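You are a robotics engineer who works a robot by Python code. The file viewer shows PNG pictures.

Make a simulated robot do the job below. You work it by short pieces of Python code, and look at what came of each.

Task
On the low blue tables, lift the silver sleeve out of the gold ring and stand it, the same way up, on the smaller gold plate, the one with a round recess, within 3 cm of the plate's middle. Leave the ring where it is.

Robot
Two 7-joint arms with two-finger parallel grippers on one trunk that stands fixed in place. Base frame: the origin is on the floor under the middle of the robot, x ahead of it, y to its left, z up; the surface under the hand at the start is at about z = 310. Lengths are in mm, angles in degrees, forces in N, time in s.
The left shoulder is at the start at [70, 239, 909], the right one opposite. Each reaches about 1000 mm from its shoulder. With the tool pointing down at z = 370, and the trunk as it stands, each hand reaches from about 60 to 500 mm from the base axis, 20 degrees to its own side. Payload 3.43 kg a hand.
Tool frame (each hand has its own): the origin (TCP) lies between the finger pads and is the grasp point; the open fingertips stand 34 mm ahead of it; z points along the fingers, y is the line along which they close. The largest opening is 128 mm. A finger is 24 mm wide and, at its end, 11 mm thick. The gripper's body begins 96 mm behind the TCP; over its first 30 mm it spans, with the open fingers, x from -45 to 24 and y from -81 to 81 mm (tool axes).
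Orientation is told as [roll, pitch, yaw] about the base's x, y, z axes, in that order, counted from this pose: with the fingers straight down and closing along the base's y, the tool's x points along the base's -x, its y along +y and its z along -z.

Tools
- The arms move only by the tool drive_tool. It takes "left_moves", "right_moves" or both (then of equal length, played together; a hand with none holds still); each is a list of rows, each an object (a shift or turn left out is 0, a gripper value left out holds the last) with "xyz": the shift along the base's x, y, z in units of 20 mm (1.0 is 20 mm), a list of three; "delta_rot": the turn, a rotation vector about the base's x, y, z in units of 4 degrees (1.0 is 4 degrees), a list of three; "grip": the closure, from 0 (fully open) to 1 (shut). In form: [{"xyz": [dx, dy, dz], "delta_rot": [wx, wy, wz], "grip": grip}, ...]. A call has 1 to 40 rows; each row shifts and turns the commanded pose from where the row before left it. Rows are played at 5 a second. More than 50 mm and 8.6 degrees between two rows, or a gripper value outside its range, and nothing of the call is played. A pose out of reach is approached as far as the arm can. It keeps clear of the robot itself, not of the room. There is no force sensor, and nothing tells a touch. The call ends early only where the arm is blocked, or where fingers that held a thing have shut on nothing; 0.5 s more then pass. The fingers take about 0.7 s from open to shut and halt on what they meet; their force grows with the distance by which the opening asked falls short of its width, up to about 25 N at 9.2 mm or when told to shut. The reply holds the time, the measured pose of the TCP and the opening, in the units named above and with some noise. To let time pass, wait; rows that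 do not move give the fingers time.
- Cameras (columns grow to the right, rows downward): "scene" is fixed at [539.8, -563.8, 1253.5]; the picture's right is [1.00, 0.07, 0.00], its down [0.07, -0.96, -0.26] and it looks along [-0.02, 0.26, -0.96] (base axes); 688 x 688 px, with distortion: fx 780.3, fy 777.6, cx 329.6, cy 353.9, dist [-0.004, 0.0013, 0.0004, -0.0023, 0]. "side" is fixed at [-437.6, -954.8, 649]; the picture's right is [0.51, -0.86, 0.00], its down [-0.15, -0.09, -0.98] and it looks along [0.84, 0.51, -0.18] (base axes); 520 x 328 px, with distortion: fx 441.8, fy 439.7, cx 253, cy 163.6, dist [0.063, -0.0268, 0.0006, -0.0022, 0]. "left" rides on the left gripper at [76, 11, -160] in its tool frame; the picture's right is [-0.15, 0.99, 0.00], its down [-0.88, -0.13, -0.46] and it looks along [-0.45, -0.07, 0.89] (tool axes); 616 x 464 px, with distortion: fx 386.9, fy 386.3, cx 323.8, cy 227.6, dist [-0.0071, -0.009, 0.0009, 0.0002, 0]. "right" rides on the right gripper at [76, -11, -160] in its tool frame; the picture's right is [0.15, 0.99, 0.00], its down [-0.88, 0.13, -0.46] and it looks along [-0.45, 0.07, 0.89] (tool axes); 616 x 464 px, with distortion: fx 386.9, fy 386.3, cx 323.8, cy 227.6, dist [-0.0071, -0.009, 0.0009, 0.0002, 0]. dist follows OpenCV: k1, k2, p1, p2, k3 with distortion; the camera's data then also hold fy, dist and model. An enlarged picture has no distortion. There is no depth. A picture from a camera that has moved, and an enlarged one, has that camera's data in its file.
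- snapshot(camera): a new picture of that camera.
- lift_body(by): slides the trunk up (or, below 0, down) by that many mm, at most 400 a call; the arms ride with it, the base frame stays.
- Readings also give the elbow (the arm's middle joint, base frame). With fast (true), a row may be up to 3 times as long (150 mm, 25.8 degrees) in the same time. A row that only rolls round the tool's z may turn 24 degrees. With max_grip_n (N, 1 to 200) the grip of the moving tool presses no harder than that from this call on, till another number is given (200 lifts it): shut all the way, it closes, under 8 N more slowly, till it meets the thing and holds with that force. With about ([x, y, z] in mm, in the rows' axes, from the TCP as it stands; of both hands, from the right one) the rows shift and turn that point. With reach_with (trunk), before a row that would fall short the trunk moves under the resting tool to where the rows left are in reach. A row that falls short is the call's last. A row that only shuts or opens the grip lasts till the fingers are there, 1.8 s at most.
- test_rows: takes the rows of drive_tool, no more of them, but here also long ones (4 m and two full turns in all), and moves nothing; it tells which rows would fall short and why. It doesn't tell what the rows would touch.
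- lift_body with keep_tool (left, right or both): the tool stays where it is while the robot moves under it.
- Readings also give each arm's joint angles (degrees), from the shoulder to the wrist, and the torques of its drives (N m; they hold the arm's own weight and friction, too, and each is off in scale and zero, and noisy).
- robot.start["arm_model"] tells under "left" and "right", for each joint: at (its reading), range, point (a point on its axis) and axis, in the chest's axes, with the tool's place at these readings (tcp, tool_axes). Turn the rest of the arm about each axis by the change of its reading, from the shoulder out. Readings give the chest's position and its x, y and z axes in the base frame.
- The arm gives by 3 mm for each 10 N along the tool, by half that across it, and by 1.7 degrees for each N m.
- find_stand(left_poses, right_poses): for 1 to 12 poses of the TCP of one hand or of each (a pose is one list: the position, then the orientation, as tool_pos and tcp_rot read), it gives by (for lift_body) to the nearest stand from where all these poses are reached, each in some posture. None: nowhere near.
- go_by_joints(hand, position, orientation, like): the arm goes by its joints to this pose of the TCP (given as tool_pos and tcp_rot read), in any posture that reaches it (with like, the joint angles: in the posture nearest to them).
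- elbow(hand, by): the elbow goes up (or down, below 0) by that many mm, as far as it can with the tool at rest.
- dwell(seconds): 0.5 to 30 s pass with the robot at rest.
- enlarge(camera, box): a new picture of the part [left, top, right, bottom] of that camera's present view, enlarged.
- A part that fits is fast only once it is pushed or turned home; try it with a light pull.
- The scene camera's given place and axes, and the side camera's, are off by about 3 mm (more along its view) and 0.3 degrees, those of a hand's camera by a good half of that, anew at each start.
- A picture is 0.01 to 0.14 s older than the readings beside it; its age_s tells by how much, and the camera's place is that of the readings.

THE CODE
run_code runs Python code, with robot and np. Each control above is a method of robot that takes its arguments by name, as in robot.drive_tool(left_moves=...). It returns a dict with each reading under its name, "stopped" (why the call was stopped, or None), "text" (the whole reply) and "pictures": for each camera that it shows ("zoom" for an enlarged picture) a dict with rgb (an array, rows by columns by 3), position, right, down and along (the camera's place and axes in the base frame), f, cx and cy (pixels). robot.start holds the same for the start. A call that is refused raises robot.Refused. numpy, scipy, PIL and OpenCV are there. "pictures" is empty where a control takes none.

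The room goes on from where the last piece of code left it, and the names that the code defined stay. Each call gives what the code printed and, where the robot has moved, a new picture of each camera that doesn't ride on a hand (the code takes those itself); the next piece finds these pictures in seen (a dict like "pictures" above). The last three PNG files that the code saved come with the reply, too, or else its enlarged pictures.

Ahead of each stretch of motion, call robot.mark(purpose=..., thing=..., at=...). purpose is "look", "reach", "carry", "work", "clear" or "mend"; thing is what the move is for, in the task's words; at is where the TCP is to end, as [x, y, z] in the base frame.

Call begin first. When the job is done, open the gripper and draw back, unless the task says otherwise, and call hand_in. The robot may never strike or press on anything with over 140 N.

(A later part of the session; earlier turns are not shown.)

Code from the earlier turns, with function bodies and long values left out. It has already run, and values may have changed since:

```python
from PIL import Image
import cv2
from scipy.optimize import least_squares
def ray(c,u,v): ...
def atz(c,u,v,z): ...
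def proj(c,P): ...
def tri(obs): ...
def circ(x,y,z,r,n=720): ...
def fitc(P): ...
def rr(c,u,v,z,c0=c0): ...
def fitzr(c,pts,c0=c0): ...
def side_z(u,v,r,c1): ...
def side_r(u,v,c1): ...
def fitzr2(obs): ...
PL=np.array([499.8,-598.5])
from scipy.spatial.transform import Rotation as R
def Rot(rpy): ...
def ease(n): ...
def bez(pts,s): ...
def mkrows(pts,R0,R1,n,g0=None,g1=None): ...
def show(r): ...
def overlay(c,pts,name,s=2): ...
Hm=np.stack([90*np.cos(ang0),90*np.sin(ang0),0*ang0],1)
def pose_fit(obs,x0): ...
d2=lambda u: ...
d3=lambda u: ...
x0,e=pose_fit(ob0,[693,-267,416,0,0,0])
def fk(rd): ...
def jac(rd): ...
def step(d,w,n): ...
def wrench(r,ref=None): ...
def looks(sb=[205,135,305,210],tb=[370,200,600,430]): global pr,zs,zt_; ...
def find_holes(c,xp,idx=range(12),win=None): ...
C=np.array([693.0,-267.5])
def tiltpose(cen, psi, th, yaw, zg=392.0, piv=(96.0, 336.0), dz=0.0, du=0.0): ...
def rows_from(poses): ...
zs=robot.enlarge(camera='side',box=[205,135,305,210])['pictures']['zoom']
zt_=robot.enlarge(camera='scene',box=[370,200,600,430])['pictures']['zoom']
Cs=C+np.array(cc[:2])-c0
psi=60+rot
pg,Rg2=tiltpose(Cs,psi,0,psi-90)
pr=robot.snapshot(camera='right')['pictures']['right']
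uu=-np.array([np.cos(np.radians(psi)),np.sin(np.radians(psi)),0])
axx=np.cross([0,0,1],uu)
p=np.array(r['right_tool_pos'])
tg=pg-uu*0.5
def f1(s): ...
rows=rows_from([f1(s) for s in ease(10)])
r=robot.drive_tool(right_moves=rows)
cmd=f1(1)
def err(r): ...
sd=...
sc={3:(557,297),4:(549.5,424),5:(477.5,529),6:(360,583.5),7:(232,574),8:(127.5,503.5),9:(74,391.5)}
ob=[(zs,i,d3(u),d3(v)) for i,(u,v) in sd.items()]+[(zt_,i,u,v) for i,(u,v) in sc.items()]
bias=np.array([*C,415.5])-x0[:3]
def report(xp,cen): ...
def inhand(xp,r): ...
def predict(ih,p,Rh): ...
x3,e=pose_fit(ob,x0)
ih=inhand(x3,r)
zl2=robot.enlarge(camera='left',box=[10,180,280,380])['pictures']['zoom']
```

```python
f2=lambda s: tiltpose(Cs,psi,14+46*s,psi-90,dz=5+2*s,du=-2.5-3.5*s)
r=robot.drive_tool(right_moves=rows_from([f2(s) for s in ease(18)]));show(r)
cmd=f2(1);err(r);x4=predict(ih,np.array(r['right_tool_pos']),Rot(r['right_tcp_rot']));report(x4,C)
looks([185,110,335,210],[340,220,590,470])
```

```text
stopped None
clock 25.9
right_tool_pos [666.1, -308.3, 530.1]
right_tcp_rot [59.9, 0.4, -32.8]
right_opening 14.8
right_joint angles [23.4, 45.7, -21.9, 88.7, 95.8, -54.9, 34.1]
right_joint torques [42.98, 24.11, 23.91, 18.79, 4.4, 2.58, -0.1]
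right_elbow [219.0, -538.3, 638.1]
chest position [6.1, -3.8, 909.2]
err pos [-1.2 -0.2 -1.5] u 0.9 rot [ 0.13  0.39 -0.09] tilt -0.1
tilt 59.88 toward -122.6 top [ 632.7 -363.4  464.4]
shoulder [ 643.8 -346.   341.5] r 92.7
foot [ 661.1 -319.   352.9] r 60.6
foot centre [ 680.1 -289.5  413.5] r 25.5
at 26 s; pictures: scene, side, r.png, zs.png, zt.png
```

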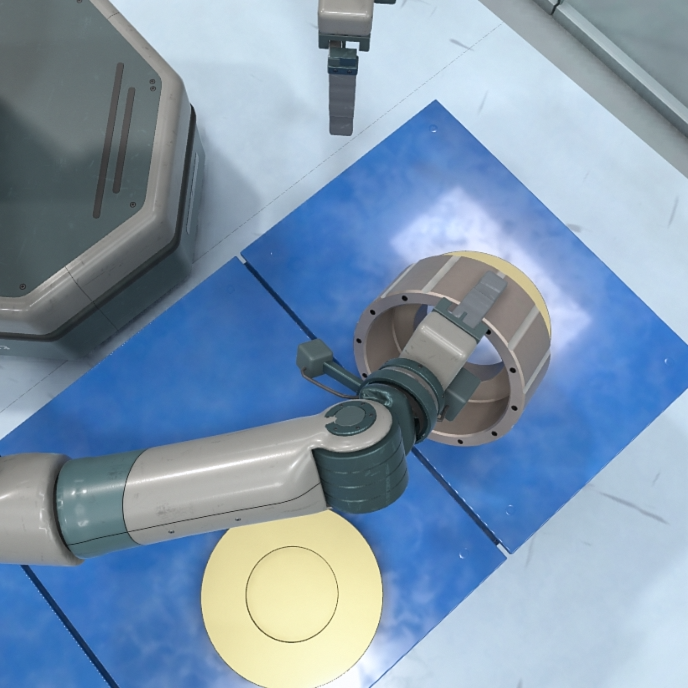

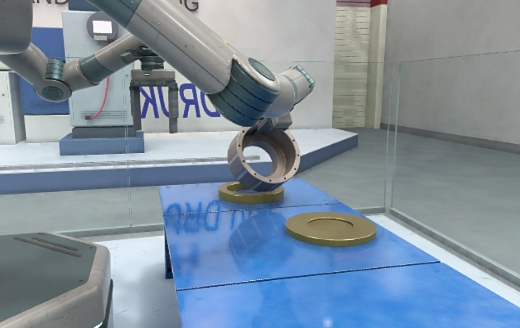

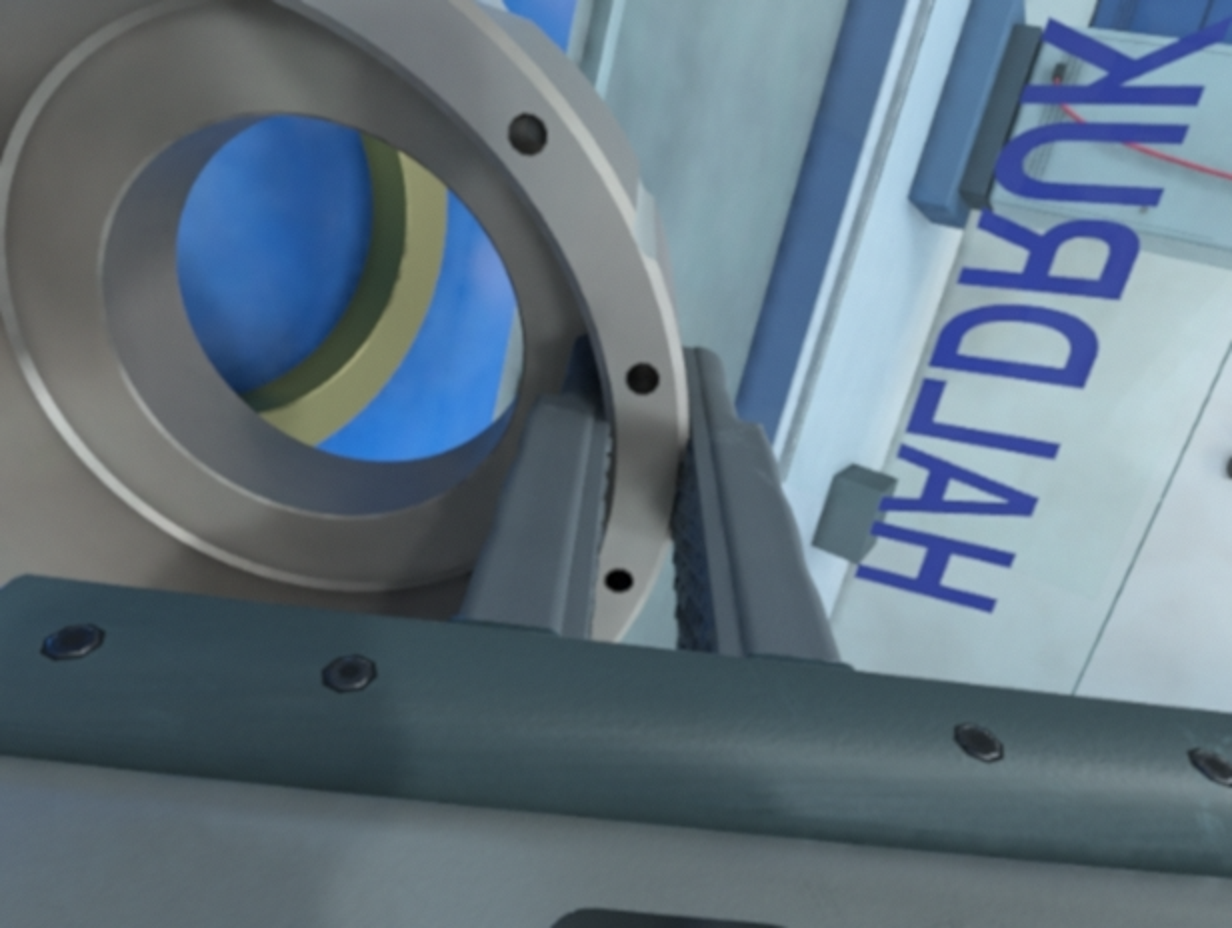

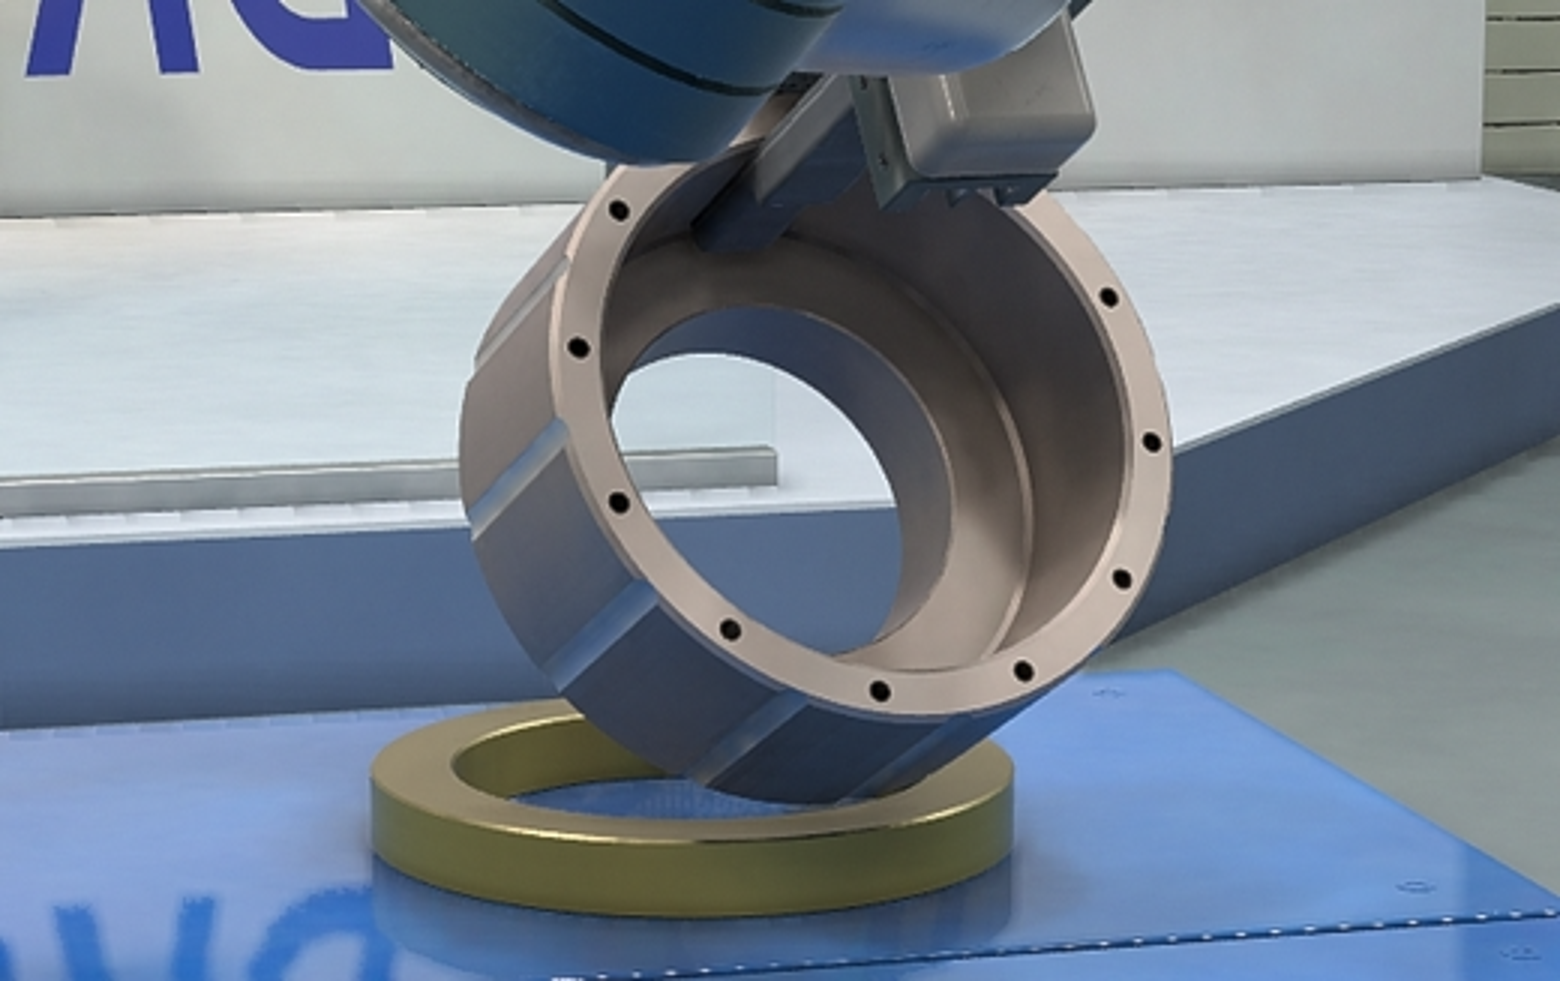

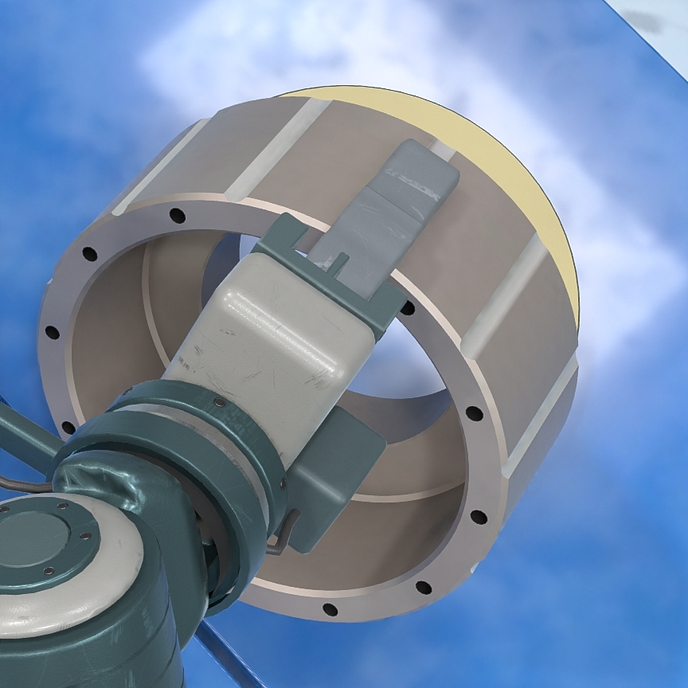

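```python
def match(c,pts,xp,sc=1):
    W=R.from_rotvec(xp[3:],degrees=True).apply(Hm)+xp[:3];Q=proj(c,W);out=[]
    for u,v in pts:
        u,v=(u+.5)/sc-.5,(v+.5)/sc-.5;i=int(np.argmin(np.linalg.norm(Q-[u,v],axis=1)));out.append((c,i,u,v))
    return out
ob=match(zs,[(619,210),(578,347),(619,502),(730,629),(880,691),(1023,671),(1122,578),(1152,441),(1108,297)],x4,3)+match(zt_,[(177.5,215.5),(90,254.5),(52,332.5),(474,413.5),(479.5,517),(424,587.5),(330,610)],x4)
x4m,e=pose_fit(ob,x4);print(e);report(x4m,C);ih4=inhand(x4m,r);print(ih4[0].round(1),ih4[1].as_rotvec(degrees=True).round(2))
zl2=robot.enlarge(camera='left',box=[10,180,280,380])['pictures']['zoom']
Image.fromarray(zl2['rgb']).resize((1232,928),Image.BICUBIC).save('zl.png')
print(r['text']);print(jac(r).round(3))
```

```text
3.298556714294648
tilt 59.71 toward -122.9 top [ 634.2 -363.3  466.2]
shoulder [ 645.2 -346.4  343.2] r 92.2
foot [ 662.6 -319.4  354.6] r 60.1
foot centre [ 681.8 -289.7  415. ] r 24.9
[  3.5 -87.1  22.9] [-0.27 -0.22 32.05]
clock: 25.9
left_tool_pos: [519.5, -45.2, 542.6]
left_tcp_rot: [0.2, 0.2, 0.1]
left_opening: 127.6
left_joint angles: [51.8, 5.6, -61.4, 100.6, 52.6, -115.5, 76.3]
left_joint torques: [23.17, -5.88, 4.81, 6.39, -0.34, -0.14, -0.23]
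left_elbow: [416.3, 253.8, 655.0]
right_tool_pos: [666.1, -308.3, 530.1]
right_tcp_rot: [59.9, 0.4, -32.8]
right_opening: 14.8
right_joint angles: [23.4, 45.7, -21.9, 88.7, 95.8, -54.9, 34.1]
right_joint torques: [42.98, 24.11, 23.91, 18.79, 4.4, 2.58, -0.1]
right_elbow: [219.0, -538.3, 638.1]
right joints allow a turn about the tool's z of: [140.0, -200.0]
trunk travel left (down, up): [-389.0, 551.0]
chest position: [6.1, -3.8, 909.2]
chest axes: [[1.0, 0.0, -0.0064], [0.0, 1.0, 0.003], [0.0064, -0.003, 1.0]]
[[ 0.371  0.001  0.595  0.    -1.     0.002]
 [-0.027 -0.578  0.063 -0.917 -0.001 -0.4  ]
 [ 0.222 -0.276  0.407  0.279 -0.717 -0.639]
 [-0.109  0.344  0.304  0.076 -0.646  0.759]
 [-0.048  0.126  0.138  0.963  0.244  0.111]
 [ 0.2   -0.05   0.115  0.248 -0.654 -0.715]
 [-0.     0.     0.     0.47   0.727 -0.501]]
at 26 s; pictures: zl.png
```

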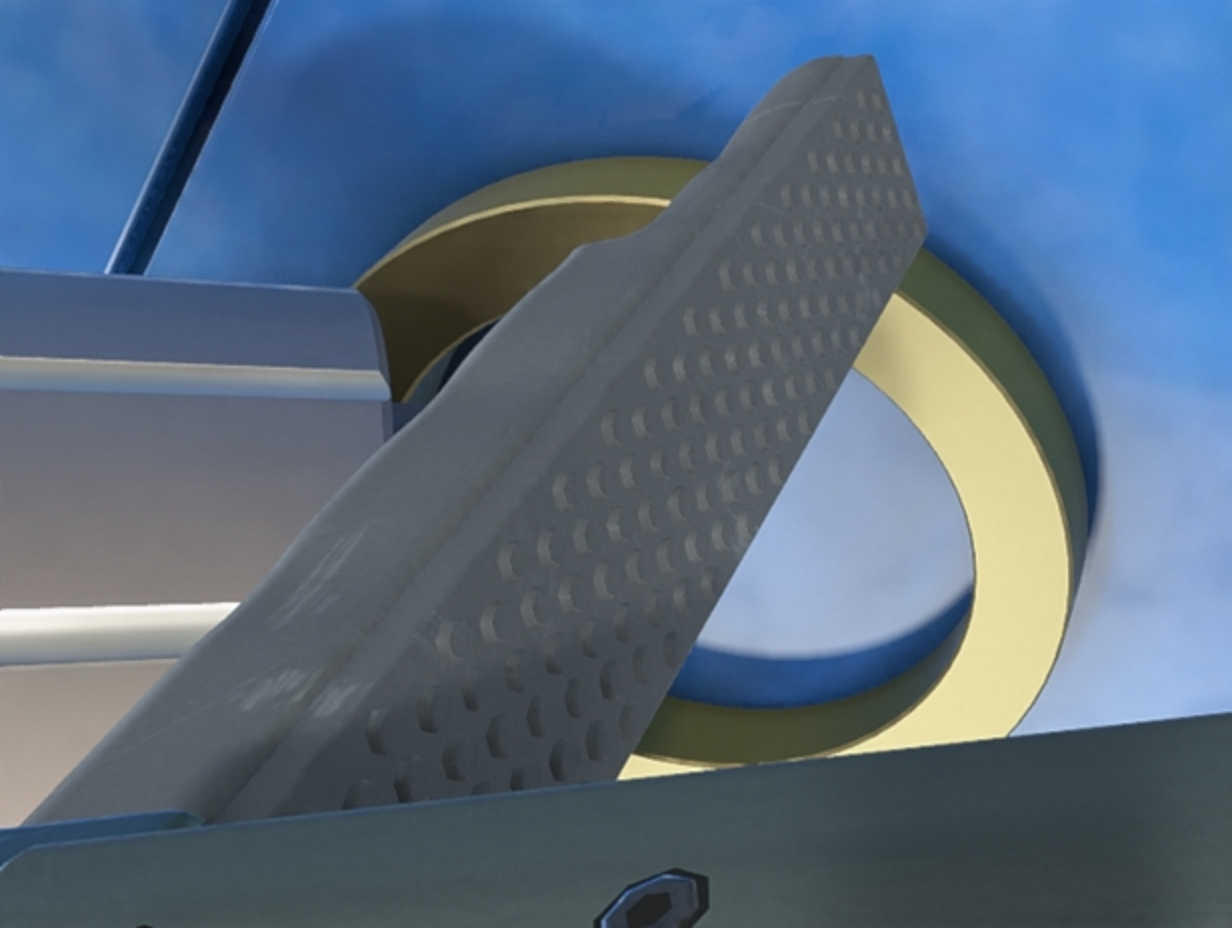

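```python
psi2=42.;uu2=-np.array([np.cos(np.radians(psi2)),np.sin(np.radians(psi2)),0]);PL=np.array([499.6,-598.6]);ZP=327.8
cen2=PL-9*uu2[:2]
end=tiltpose(cen2,psi2,60,psi2-90,dz=ZP-336+11)
fin=tiltpose(cen2,psi2,0,psi2-90,dz=ZP-314)[0]
robot.mark(purpose='carry',thing='silver sleeve',at=[float(a) for a in fin])
# shoulder edge must land at 95 from the plate's middle
end=(end[0]+uu2*8,end[1])
rows=mkrows([cmd[0],cmd[0]+[0,0,40],end[0]+[0,0,40],end[0]],cmd[1],end[1],24)
t=robot.test_rows(right_moves=rows)['text'];print(t)
assert t.startswith('every')
r=robot.drive_tool(right_moves=rows);show(r)
cmd=end;uu=uu2;axx=np.cross([0,0,1],uu);err(r)
x5=predict(ih4,np.array(r['right_tool_pos']),Rot(r['right_tcp_rot']));report(x5,PL)
looks([250,130,420,255],[150,458,390,688])
```

```text
every row is in reach
stopped None
clock 31.6
right_tool_pos [461.1, -635.1, 528.1]
right_tcp_rot [60.1, 0.2, -47.5]
right_opening 14.8
right_joint angles [-24.1, 59.3, 24.9, 78.5, 123.5, -64.6, 5.8]
right_joint torques [19.22, 47.79, 25.18, 12.77, 5.82, 0.61, -0.11]
right_elbow [10.6, -616.9, 707.5]
chest position [4.1, -4.9, 909.3]
err pos [-0.8 -2.5  0.7] u 2.3 rot [0.22 0.06 0.5 ] tilt 0.1
tilt 59.91 toward -137.7 top [ 416.6 -680.3  464. ]
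shoulder [ 431.9 -666.4  341.1] r 95.8
foot [ 455.6 -644.8  352.5] r 63.8
foot centre [ 481.6 -621.2  413.1] r 28.9
at 32 s; pictures: scene, side, r.png, zs.png, zt.png
```

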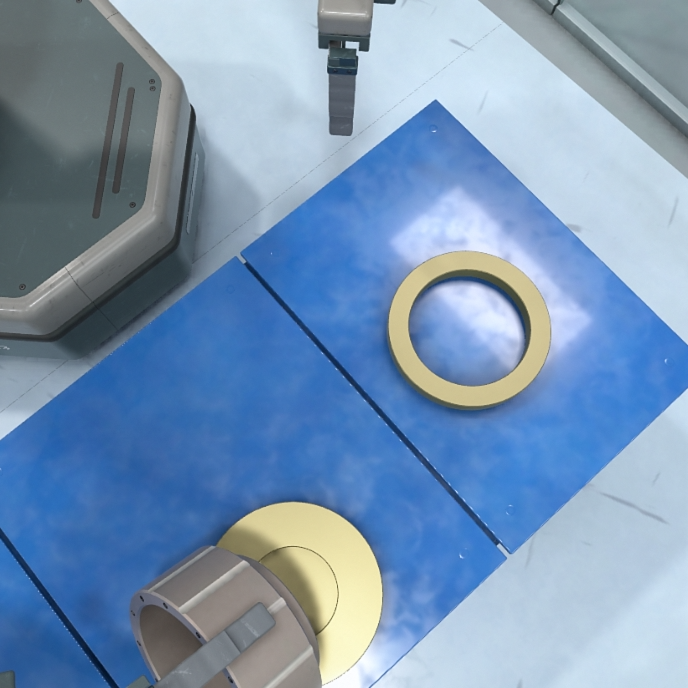

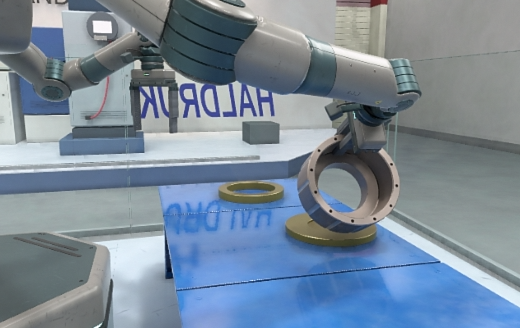

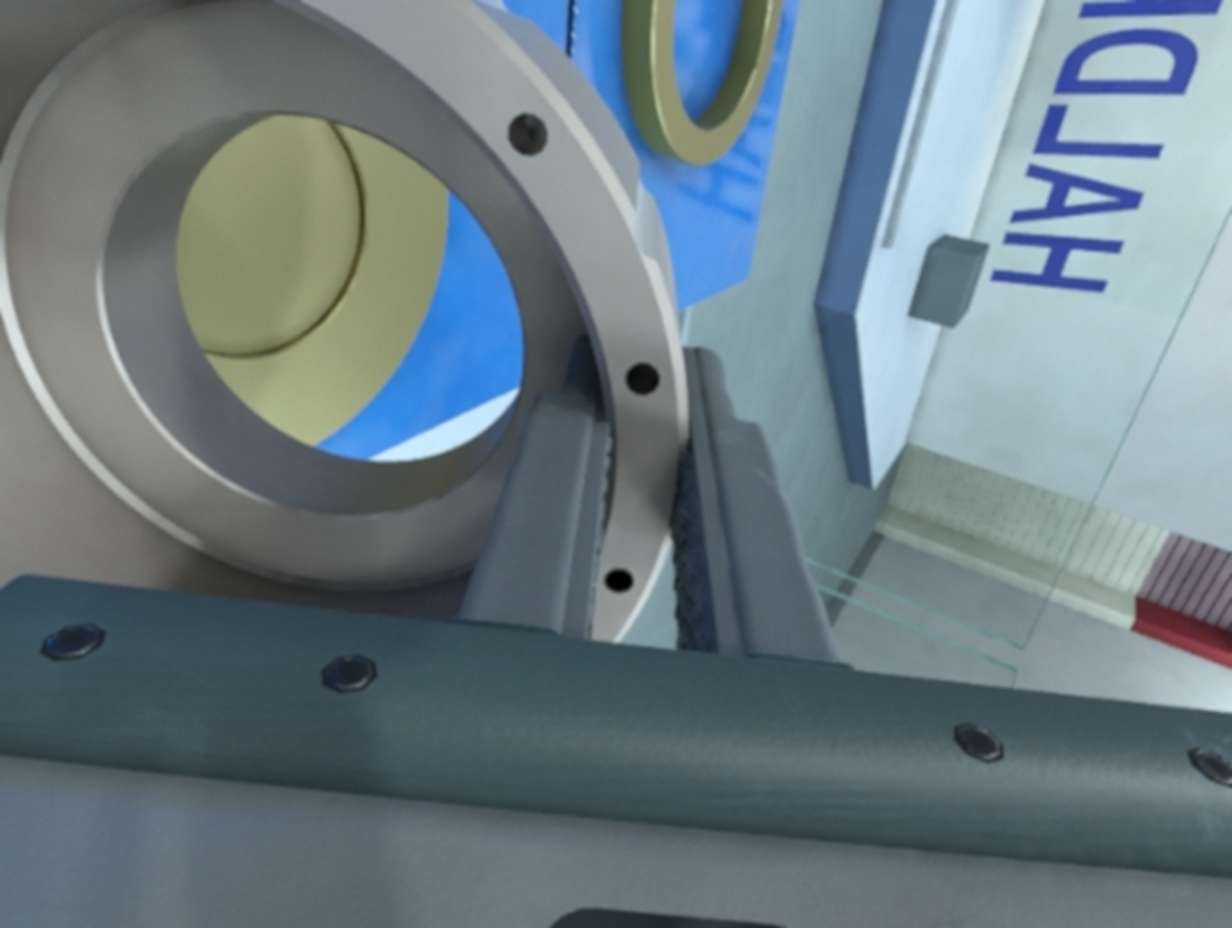

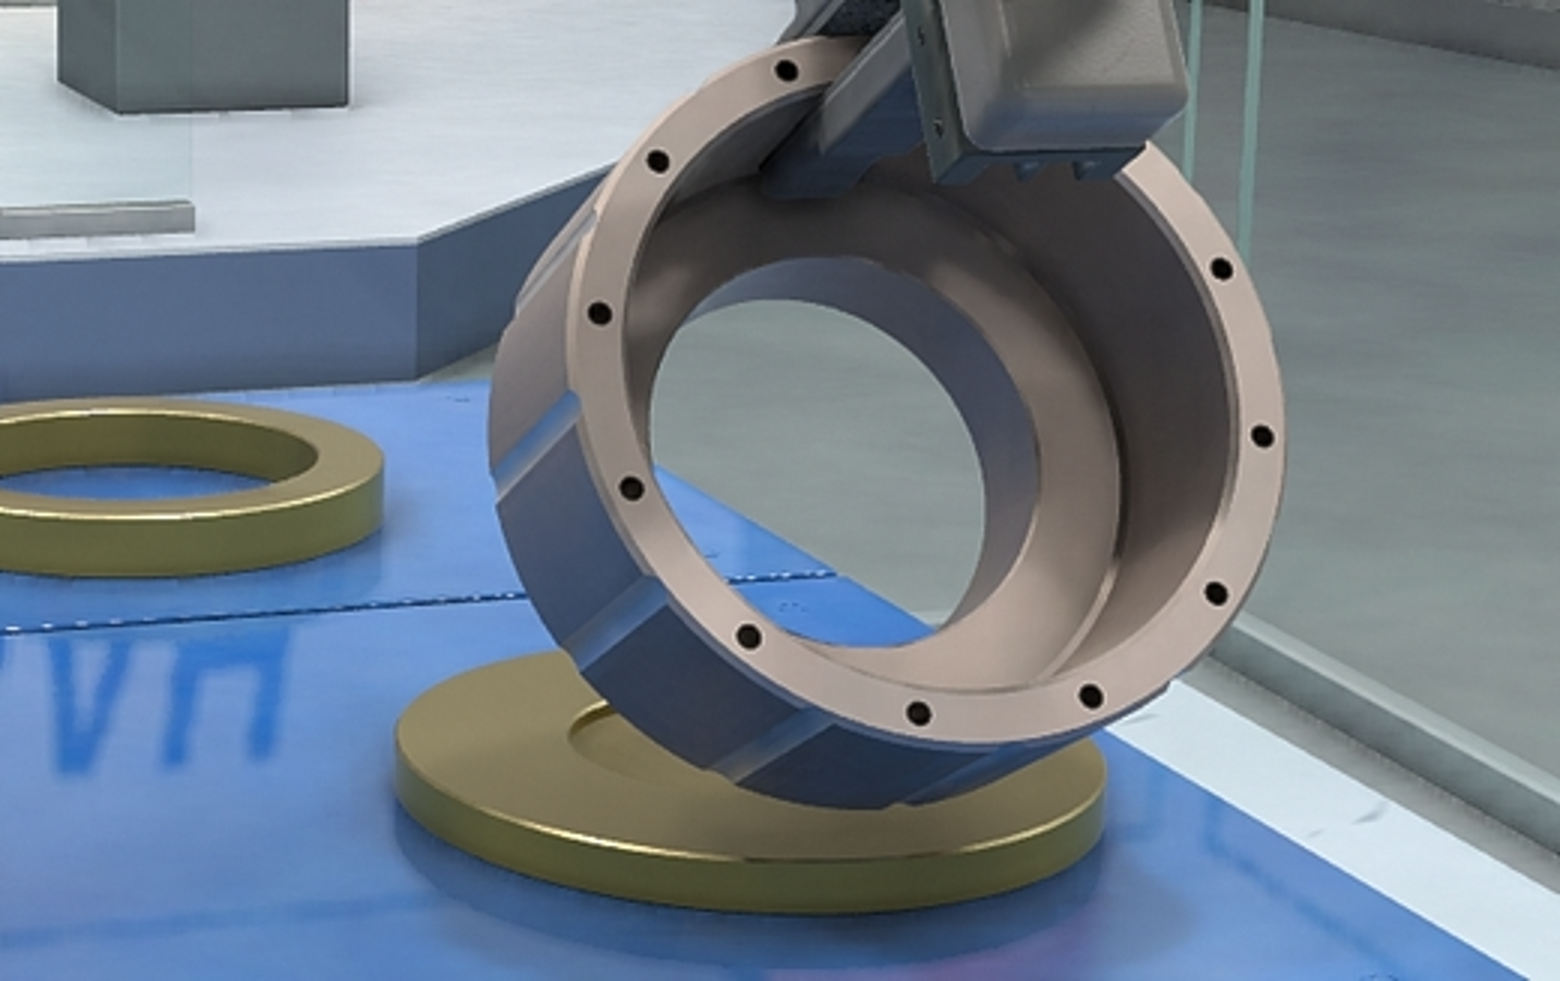

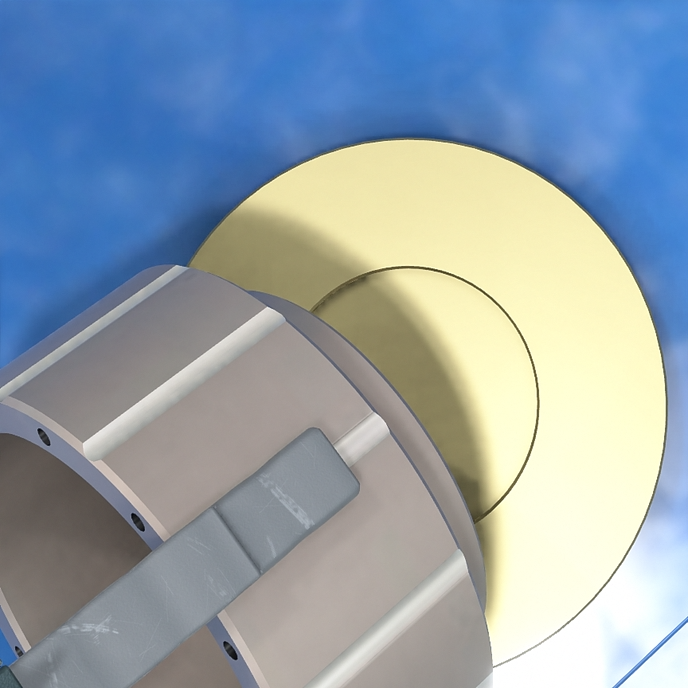

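```python
ob=match(zs,[(786,70),(658,160),(600,313),(631,488),(748,636),(918,713),(1090,696),(1216,593),(1262,436),(1221,269)],x5,3)+match(zt_,[(44,437),(138.5,522),(230.5,650.5)],x5)*3
x5m,e=pose_fit(ob,x5);print(e);report(x5m,PL);ih5=inhand(x5m,r);print(ih5[0].round(1),ih5[1].as_rotvec(degrees=True).round(2))
def sc_circ(xp,rad_,h,n=720): return R.from_rotvec(xp[3:],degrees=True).apply(circ(0,0,-h,rad_,n))+xp[:3]
W5=R.from_rotvec(x5m[3:],degrees=True).apply(Hm)+x5m[:3]
offt=np.mean([np.array([u,v])-proj(c,W5[i])[0] for c,i,u,v in ob if c is zt_],0)
offs=np.mean([np.array([u,v])-proj(c,W5[i])[0] for c,i,u,v in ob if c is zs],0);print(offt,offs)
def dist_to(c,off,pts,rad_,h):
    Q=proj(c,sc_circ(x5m,rad_,h,4000))+off
    return [cv2.pointPolygonTest(Q.astype(np.float32),(float(u),float(v)),True) for u,v in pts]
hb=[(d3(u),d3(v)) for u,v in [(780,299),(986,510),(900,345),(960,607)]]
for h in (96,98,100,102): print('hole bottom',h,np.round(dist_to(zs,offs,hb,56,h),2))
ft=[(262,292),(314,312),(400,391),(474,521),(486,590)]
for rad_ in (66,68,70,72):
    for h in (97,99,101): print('foot',rad_,h,np.round(dist_to(zt_,offt,ft,rad_,h),1))
sh=[(178,265),(286,316),(388,428),(466,566)]
for h in (75,77,79): print('shoulder',h,np.round(dist_to(zt_,offt,sh,97.8,h),1))
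z8=robot.enlarge(camera='scene',box=[215,520,335,640])['pictures']['zoom'];Image.fromarray(z8['rgb']).save('z8.png')
```

```text
4.5934257643904175
tilt 57.92 toward -138.5 top [ 414.4 -680.1  462.5]
shoulder [ 426.7 -669.3  338.9] r 101.6
foot [ 451.  -647.8  349.3] r 69.2
foot centre [ 478.8 -623.1  408.6] r 32.2
[  1.9 -89.2  23.5] [-2.39 -0.31 32.26]
[-0.23165983 -0.82451031] [ 1.98855481 -0.01357959]
hole bottom 96 [-2.88  4.41  0.47  4.47]
hole bottom 98 [-3.71  3.48 -0.65  4.11]
hole bottom 100 [-4.53  2.54 -1.78  3.73]
hole bottom 102 [-5.37  1.61 -2.9   3.33]
foot 66 97 [-34.4 -33.8 -31.1 -30.5 -28.6]
foot 66 99 [-30.8 -29.  -25.8 -25.4 -24.4]
foot 66 101 [-27.4 -24.2 -20.4 -20.4 -20.4]
foot 68 97 [-29.8 -30.2 -28.2 -27.2 -24.4]
foot 68 99 [-26.1 -25.4 -22.8 -22.1 -20.2]
foot 68 101 [-22.6 -20.6 -17.5 -17.1 -16.1]
foot 70 97 [-25.2 -26.6 -25.3 -23.9 -20.3]
foot 70 99 [-21.4 -21.7 -19.9 -18.8 -16. ]
foot 70 101 [-17.8 -16.9 -14.5 -13.8 -11.9]
foot 72 97 [-20.7 -23.  -22.3 -20.6 -16.2]
foot 72 99 [-16.8 -18.1 -16.9 -15.5 -11.9]
foot 72 101 [-13.2 -13.3 -11.6 -10.4  -7.7]
shoulder 75 [-13.6 -15.8 -12.9 -12.6]
shoulder 77 [-10.1 -10.5  -7.2  -7.2]
shoulder 79 [-6.7 -5.2 -1.5 -1.7]
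at 32 s; pictures: z8.png
```

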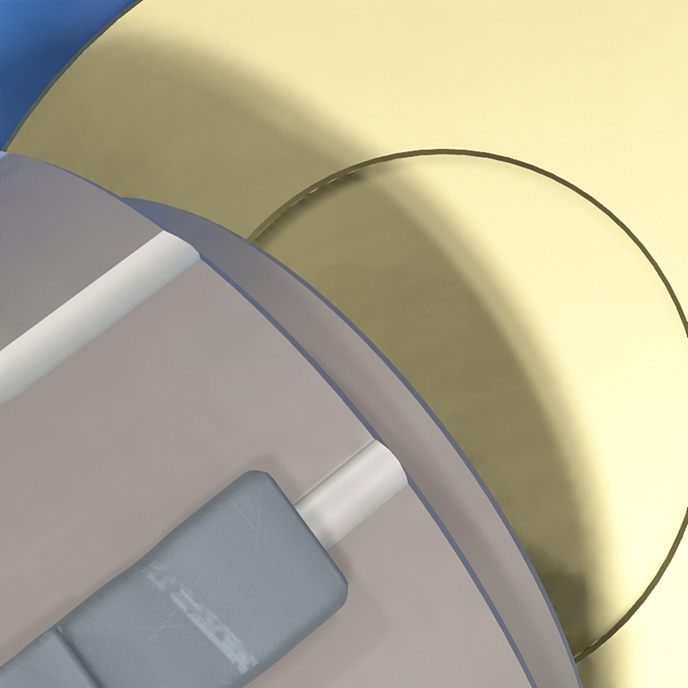

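```python
def fixfit(ob,xp):
    Rs=R.from_rotvec(xp[3:],degrees=True)
    def f(p):
        W=Rs.apply(Hm)+p[:3]
        return np.concatenate([proj(c,W[i]+([0,p[3],0] if c is zs else 0))[0]-[u,v] for c,i,u,v in ob])
    s=least_squares(f,[*xp[:3],-5]);return s.x,np.abs(s.fun).max()
pf,e=fixfit(ob,x5);print(pf,e)
x5m=np.r_[pf[:3],x5[3:]];offt=np.zeros(2)
PLs=np.array([499.6,-596.1]) # plate as the scene camera sees it
report(np.r_[pf[:3]-bias,x5[3:]],PLs)
for rad_ in (68,70,72,73):
    for h in (99,101,103): print('foot',rad_,h,np.round(dist_to(zt_,offt,ft,rad_,h),1))
for h in (75,77,79): print('shoulder',h,np.round(dist_to(zt_,offt,sh,97.8,h),1))
offs=proj(zs,pf[:3]+[0,pf[3],0])[0]-proj(zs,pf[:3])[0]
for h in (96,98,100,102): print('hole bottom',h,np.round(dist_to(zs,offs,hb,56,h),2))
# plate as the hand camera sees it, through the hole
print(fitc([atz(pr,d2(u+7),d2(v-6),ZP) for u,v in [(335,125),(362,210),(318,325),(250,356),(208,352)]]),fitc([atz(pr,d2(u+7),d2(v-6),ZP) for u,v in [(448,195),(430,305),(385,385),(320,443)]]))
z9=robot.enlarge(camera='scene',box=[370,210,590,430])['pictures']['zoom'];Image.fromarray(z9['rgb']).save('z9.png')
```

```text
[ 416.31398146 -677.1909561   462.47522744   -3.55514145] 0.68137929371278
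tilt 59.91 toward -137.7 top [ 416.3 -677.2  462.5]
shoulder [ 431.6 -663.3  339.6] r 95.6
foot [ 455.3 -641.7  351. ] r 63.6
foot centre [ 481.3 -618.1  411.6] r 28.6
foot 68 99 [-17.1 -17.2 -15.9 -14.6 -13.5]
foot 68 101 [-13.5 -12.2 -10.4  -9.5  -9.5]
foot 68 103 [-10.1  -7.3  -5.   -4.4  -5.8]
foot 70 99 [-12.5 -13.7 -13.1 -11.4  -9.2]
foot 70 101 [-8.8 -8.7 -7.6 -6.3 -5.1]
foot 70 103 [-5.3 -3.8 -2.2 -1.2 -1.3]
foot 72 99 [ -8.  -10.3 -10.3  -8.2  -5. ]
foot 72 101 [-4.2 -5.3 -4.8 -3.1 -0.8]
foot 72 103 [-0.6 -0.3  0.6  2.1  3.2]
foot 73 99 [-5.8 -8.7 -8.9 -6.7 -2.9]
foot 73 101 [-1.9 -3.6 -3.4 -1.5  1.3]
foot 73 103 [1.8 1.4 2.  3.7 5.4]
shoulder 75 [ -7.3 -12.3  -9.9  -7.9]
shoulder 77 [-3.5 -6.8 -4.1 -2.3]
shoulder 79 [ 0.  -1.3  1.7  3.2]
hole bottom 96 [1.28 2.61 3.13 0.73]
hole bottom 98 [0.52 1.7  2.02 0.34]
hole bottom 100 [-0.26  0.78  0.92 -0.07]
hole bottom 102 [-1.03 -0.13 -0.17 -0.5 ]
(np.float64(494.4442503784127), np.float64(-599.0986660387525), np.float64(52.23831042679084), np.float64(0.26545888589389083)) (np.float64(498.3761433755524), np.float64(-598.3415961552837), np.float64(102.03720458115902), np.float64(0.09480309429921985))
at 32 s; pictures: z9.png
```

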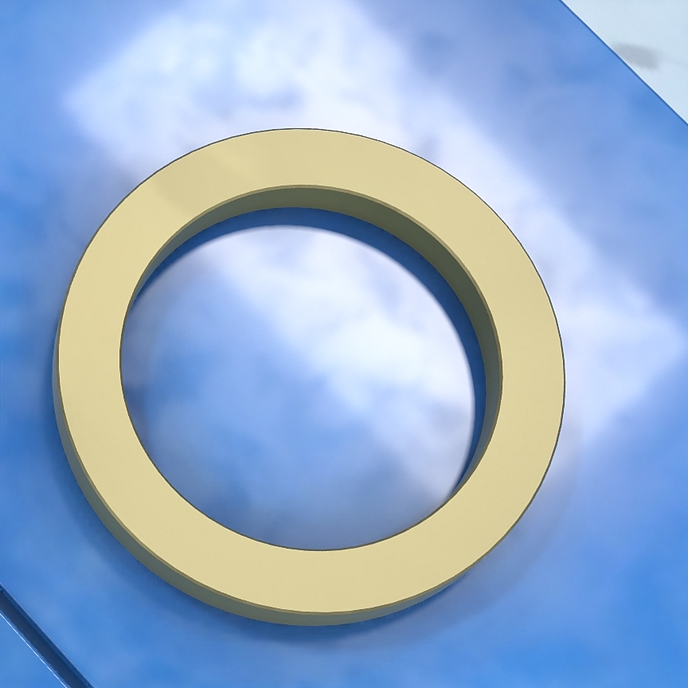

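```python
prof=np.array([(97.8,-78),(96,-80),(72,-101.3),(71,-102.3)]);tc2=np.array([-88.,-22.9])
def rot2(th): 
    c,s=np.cos(np.radians(th)),np.sin(np.radians(th));return np.array([[c,s],[-s,c]])
ths=np.linspace(60,0,1201);org=np.zeros(2);T=[];O=[]
for k,th in enumerate(ths):
    V=prof@rot2(th).T
    if k==0: org=np.array([0,-V[:,1].min()])
    else: org=np.array([org[0]+Vp[j,0]-V[j,0],-V[:,1].min()])
    j=np.argmin(V[:,1]);Vp=V;T.append(org+rot2(th)@tc2);O.append(org.copy())
T=np.array(T);O=np.array(O);T-=T[0]
top_u=(pf[:2]-PLs)@uu[:2];print('final centre along u without slide',top_u-2+O[-1,0],'gap',pf[2]-ZP-O[0,1])
gap=pf[2]-ZP-O[0,1];base=cmd
def place(th,k=1.):
    d=[np.interp(-th,-ths,T[:,i]) for i in (0,1)]
    slide=5*np.clip((36-th)/30,0,1)
    return base[0]+uu*(d[0]-2*k+slide)+[0,0,d[1]-(gap+2.5)*k],R.from_rotvec(axx*(th-60),degrees=True)*base[1]
n=26;s=np.r_[np.zeros(3),ease(n-3)];kk=np.r_[ease(6),np.ones(n-6)]
ps=[place(60-48*a,k) for a,k in zip(s,kk)]
print([round(60-48*a,1) for a in s[:8]],place(0)[0])
rows=rows_from(ps);t=robot.test_rows(right_moves=rows+rows_from([ps[-1],place(0)]))['text'];print(t)
assert t.startswith('every') and 8<gap<14
robot.mark(purpose='carry',thing='silver sleeve',at=[float(a) for a in place(0)[0]])
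r=robot.drive_tool(right_moves=rows);show(r)
cmd=ps[-1];err(r)
x6=predict(ih,np.array(r['right_tool_pos']),Rot(r['right_tcp_rot']));report(x6,PL)
looks([255,150,410,255],[160,458,400,688])
```

```text
final centre along u without slide -11.687283370185312 gap 10.977942950275775
[np.float64(60.0), np.float64(60.0), np.float64(60.0), np.float64(60.0), np.float64(59.8), np.float64(59.1), np.float64(58.0), np.float64(56.5)] [ 571.13652793 -534.18822094  404.91224943]
every row is in reach
stopped None
clock 37.2
right_tool_pos [557.8, -547.3, 436.1]
right_tcp_rot [11.2, -0.1, -48.2]
right_opening 14.6
right_joint angles [24.2, 60.8, -30.7, 85.2, 69.6, -75.0, 57.3]
right_joint torques [23.82, 33.16, 15.36, 6.4, -0.01, 0.41, 0.04]
right_elbow [188.2, -604.6, 714.1]
chest position [4.0, -1.9, 908.9]
err pos [ 0.8 -0.4 -0.1] u -0.3 rot [-0.61  0.53 -0.2 ] tilt -0.8
tilt 11.18 toward -139.0 top [ 490.8 -610.2  441.1]
shoulder [ 431.4 -661.8  344.5] r 93.0
foot [ 453.8 -642.3  328. ] r 63.3
foot centre [ 505.7 -597.3  341.5] r 6.2
at 37 s; pictures: scene, side, r.png, zs.png, zt.png
```

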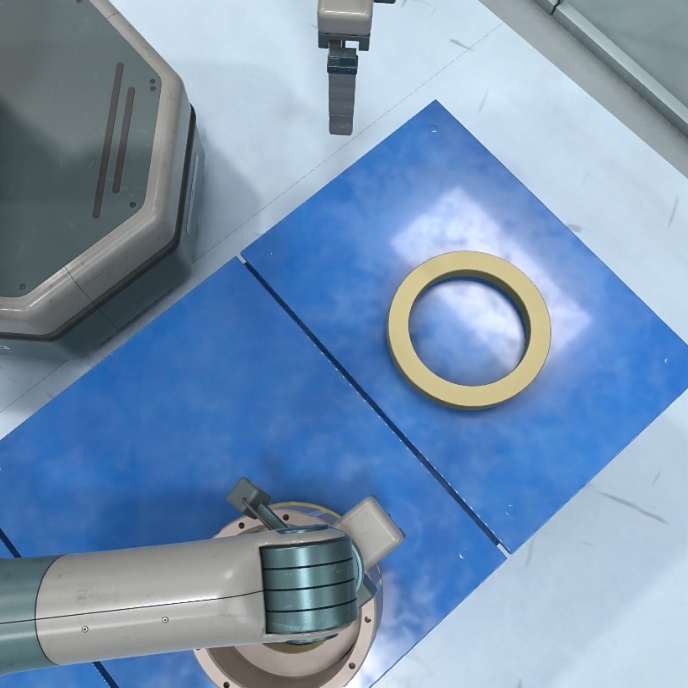

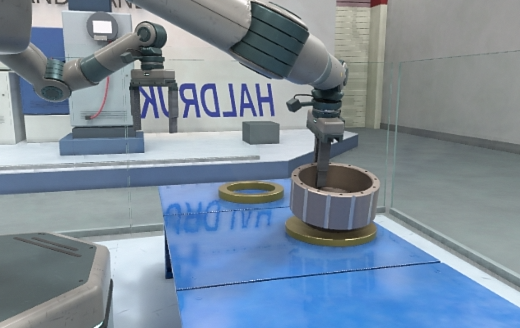

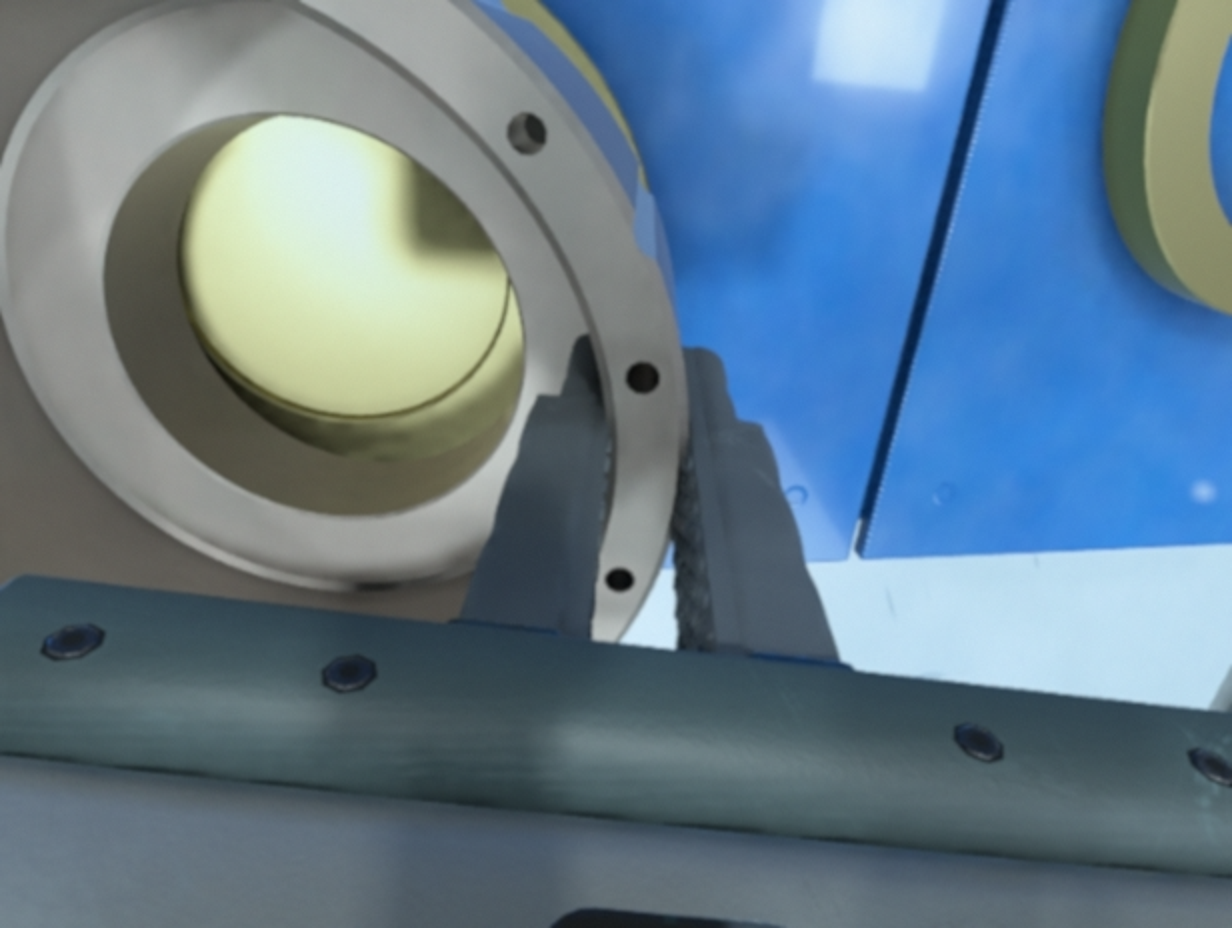

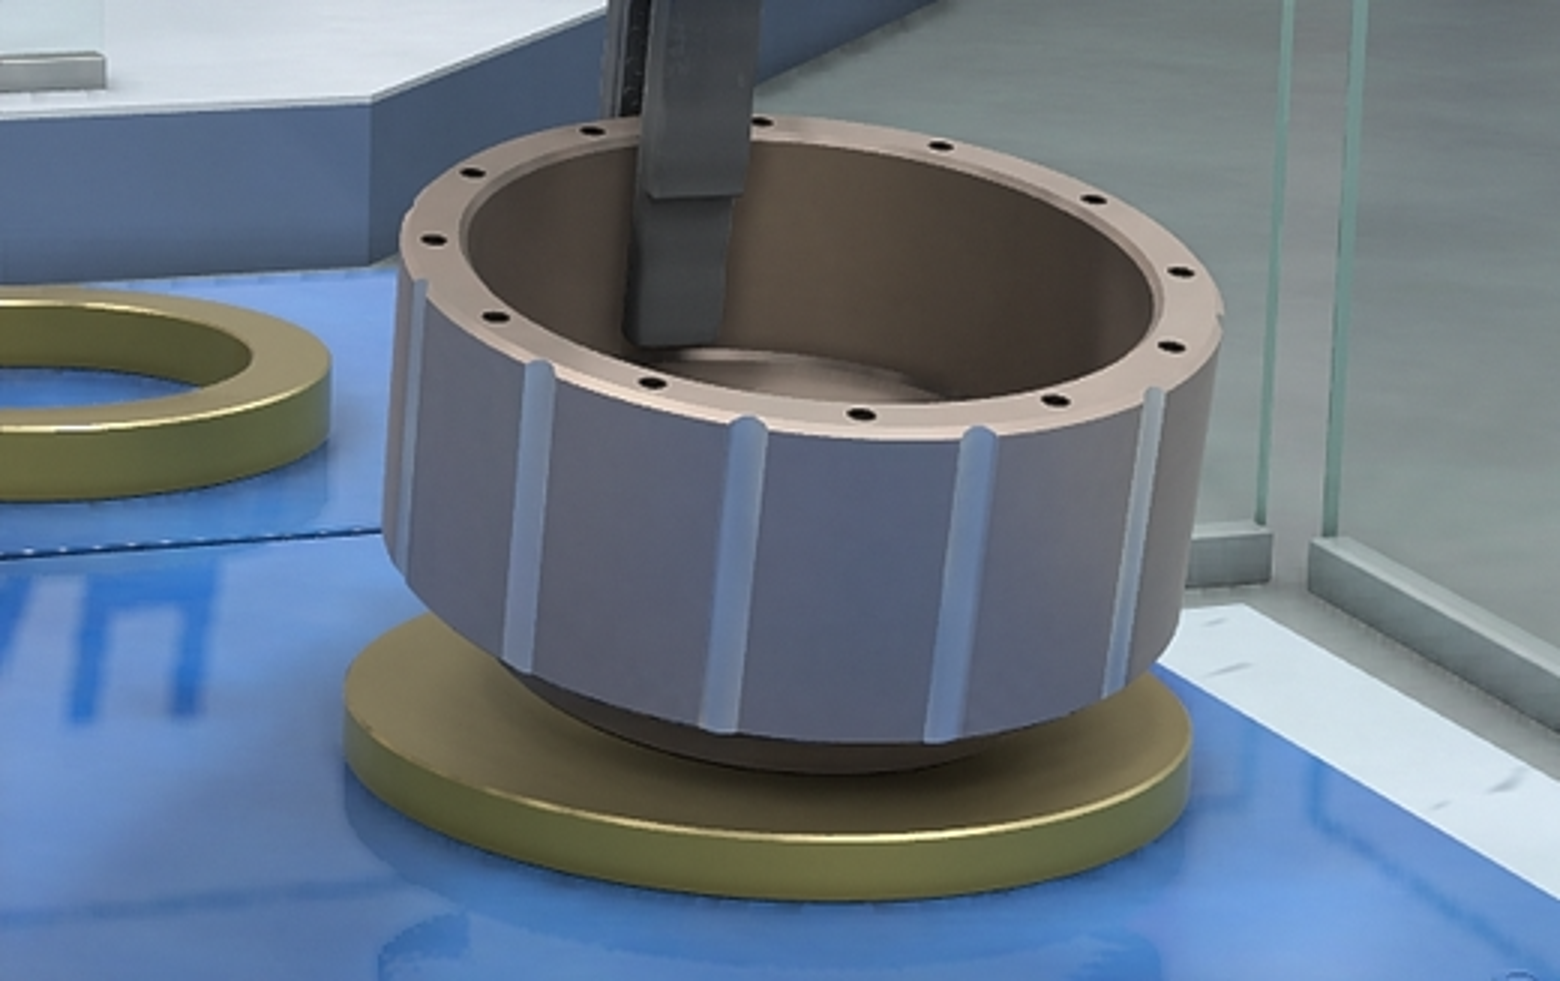

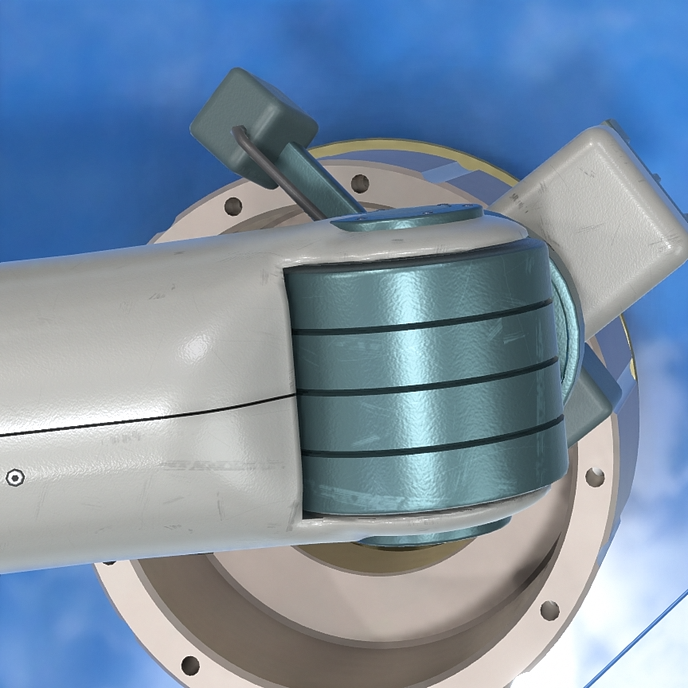

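```python
ps=[place(12-12*a) for a in ease(9)]
r=robot.drive_tool(right_moves=rows_from(ps));show(r)
cmd=ps[-1];err(r)
x7=predict(ih,np.array(r['right_tool_pos']),Rot(r['right_tcp_rot']));print(x7.round(1))
looks([255,150,410,255],[160,458,400,688])
```

```text
stopped None
clock 39.3
right_tool_pos [569.6, -536.5, 405.1]
right_tcp_rot [0.0, 0.0, -47.9]
right_opening 14.6
right_joint angles [32.2, 53.7, -37.9, 78.7, 60.2, -84.3, 59.4]
right_joint torques [28.86, 25.36, 13.25, 7.09, -0.3, 0.11, 0.11]
right_elbow [236.3, -574.1, 696.0]
chest position [3.7, -1.8, 909.0]
err pos [-1.5 -2.3  0.2] u 2.7 rot [0.  0.  0.1] tilt -0.0
[ 5.051e+02 -5.972e+02  4.280e+02 -1.000e-01 -0.000e+00 -1.610e+01]
at 39 s; pictures: scene, side, r.png, zs.png, zt.png
```

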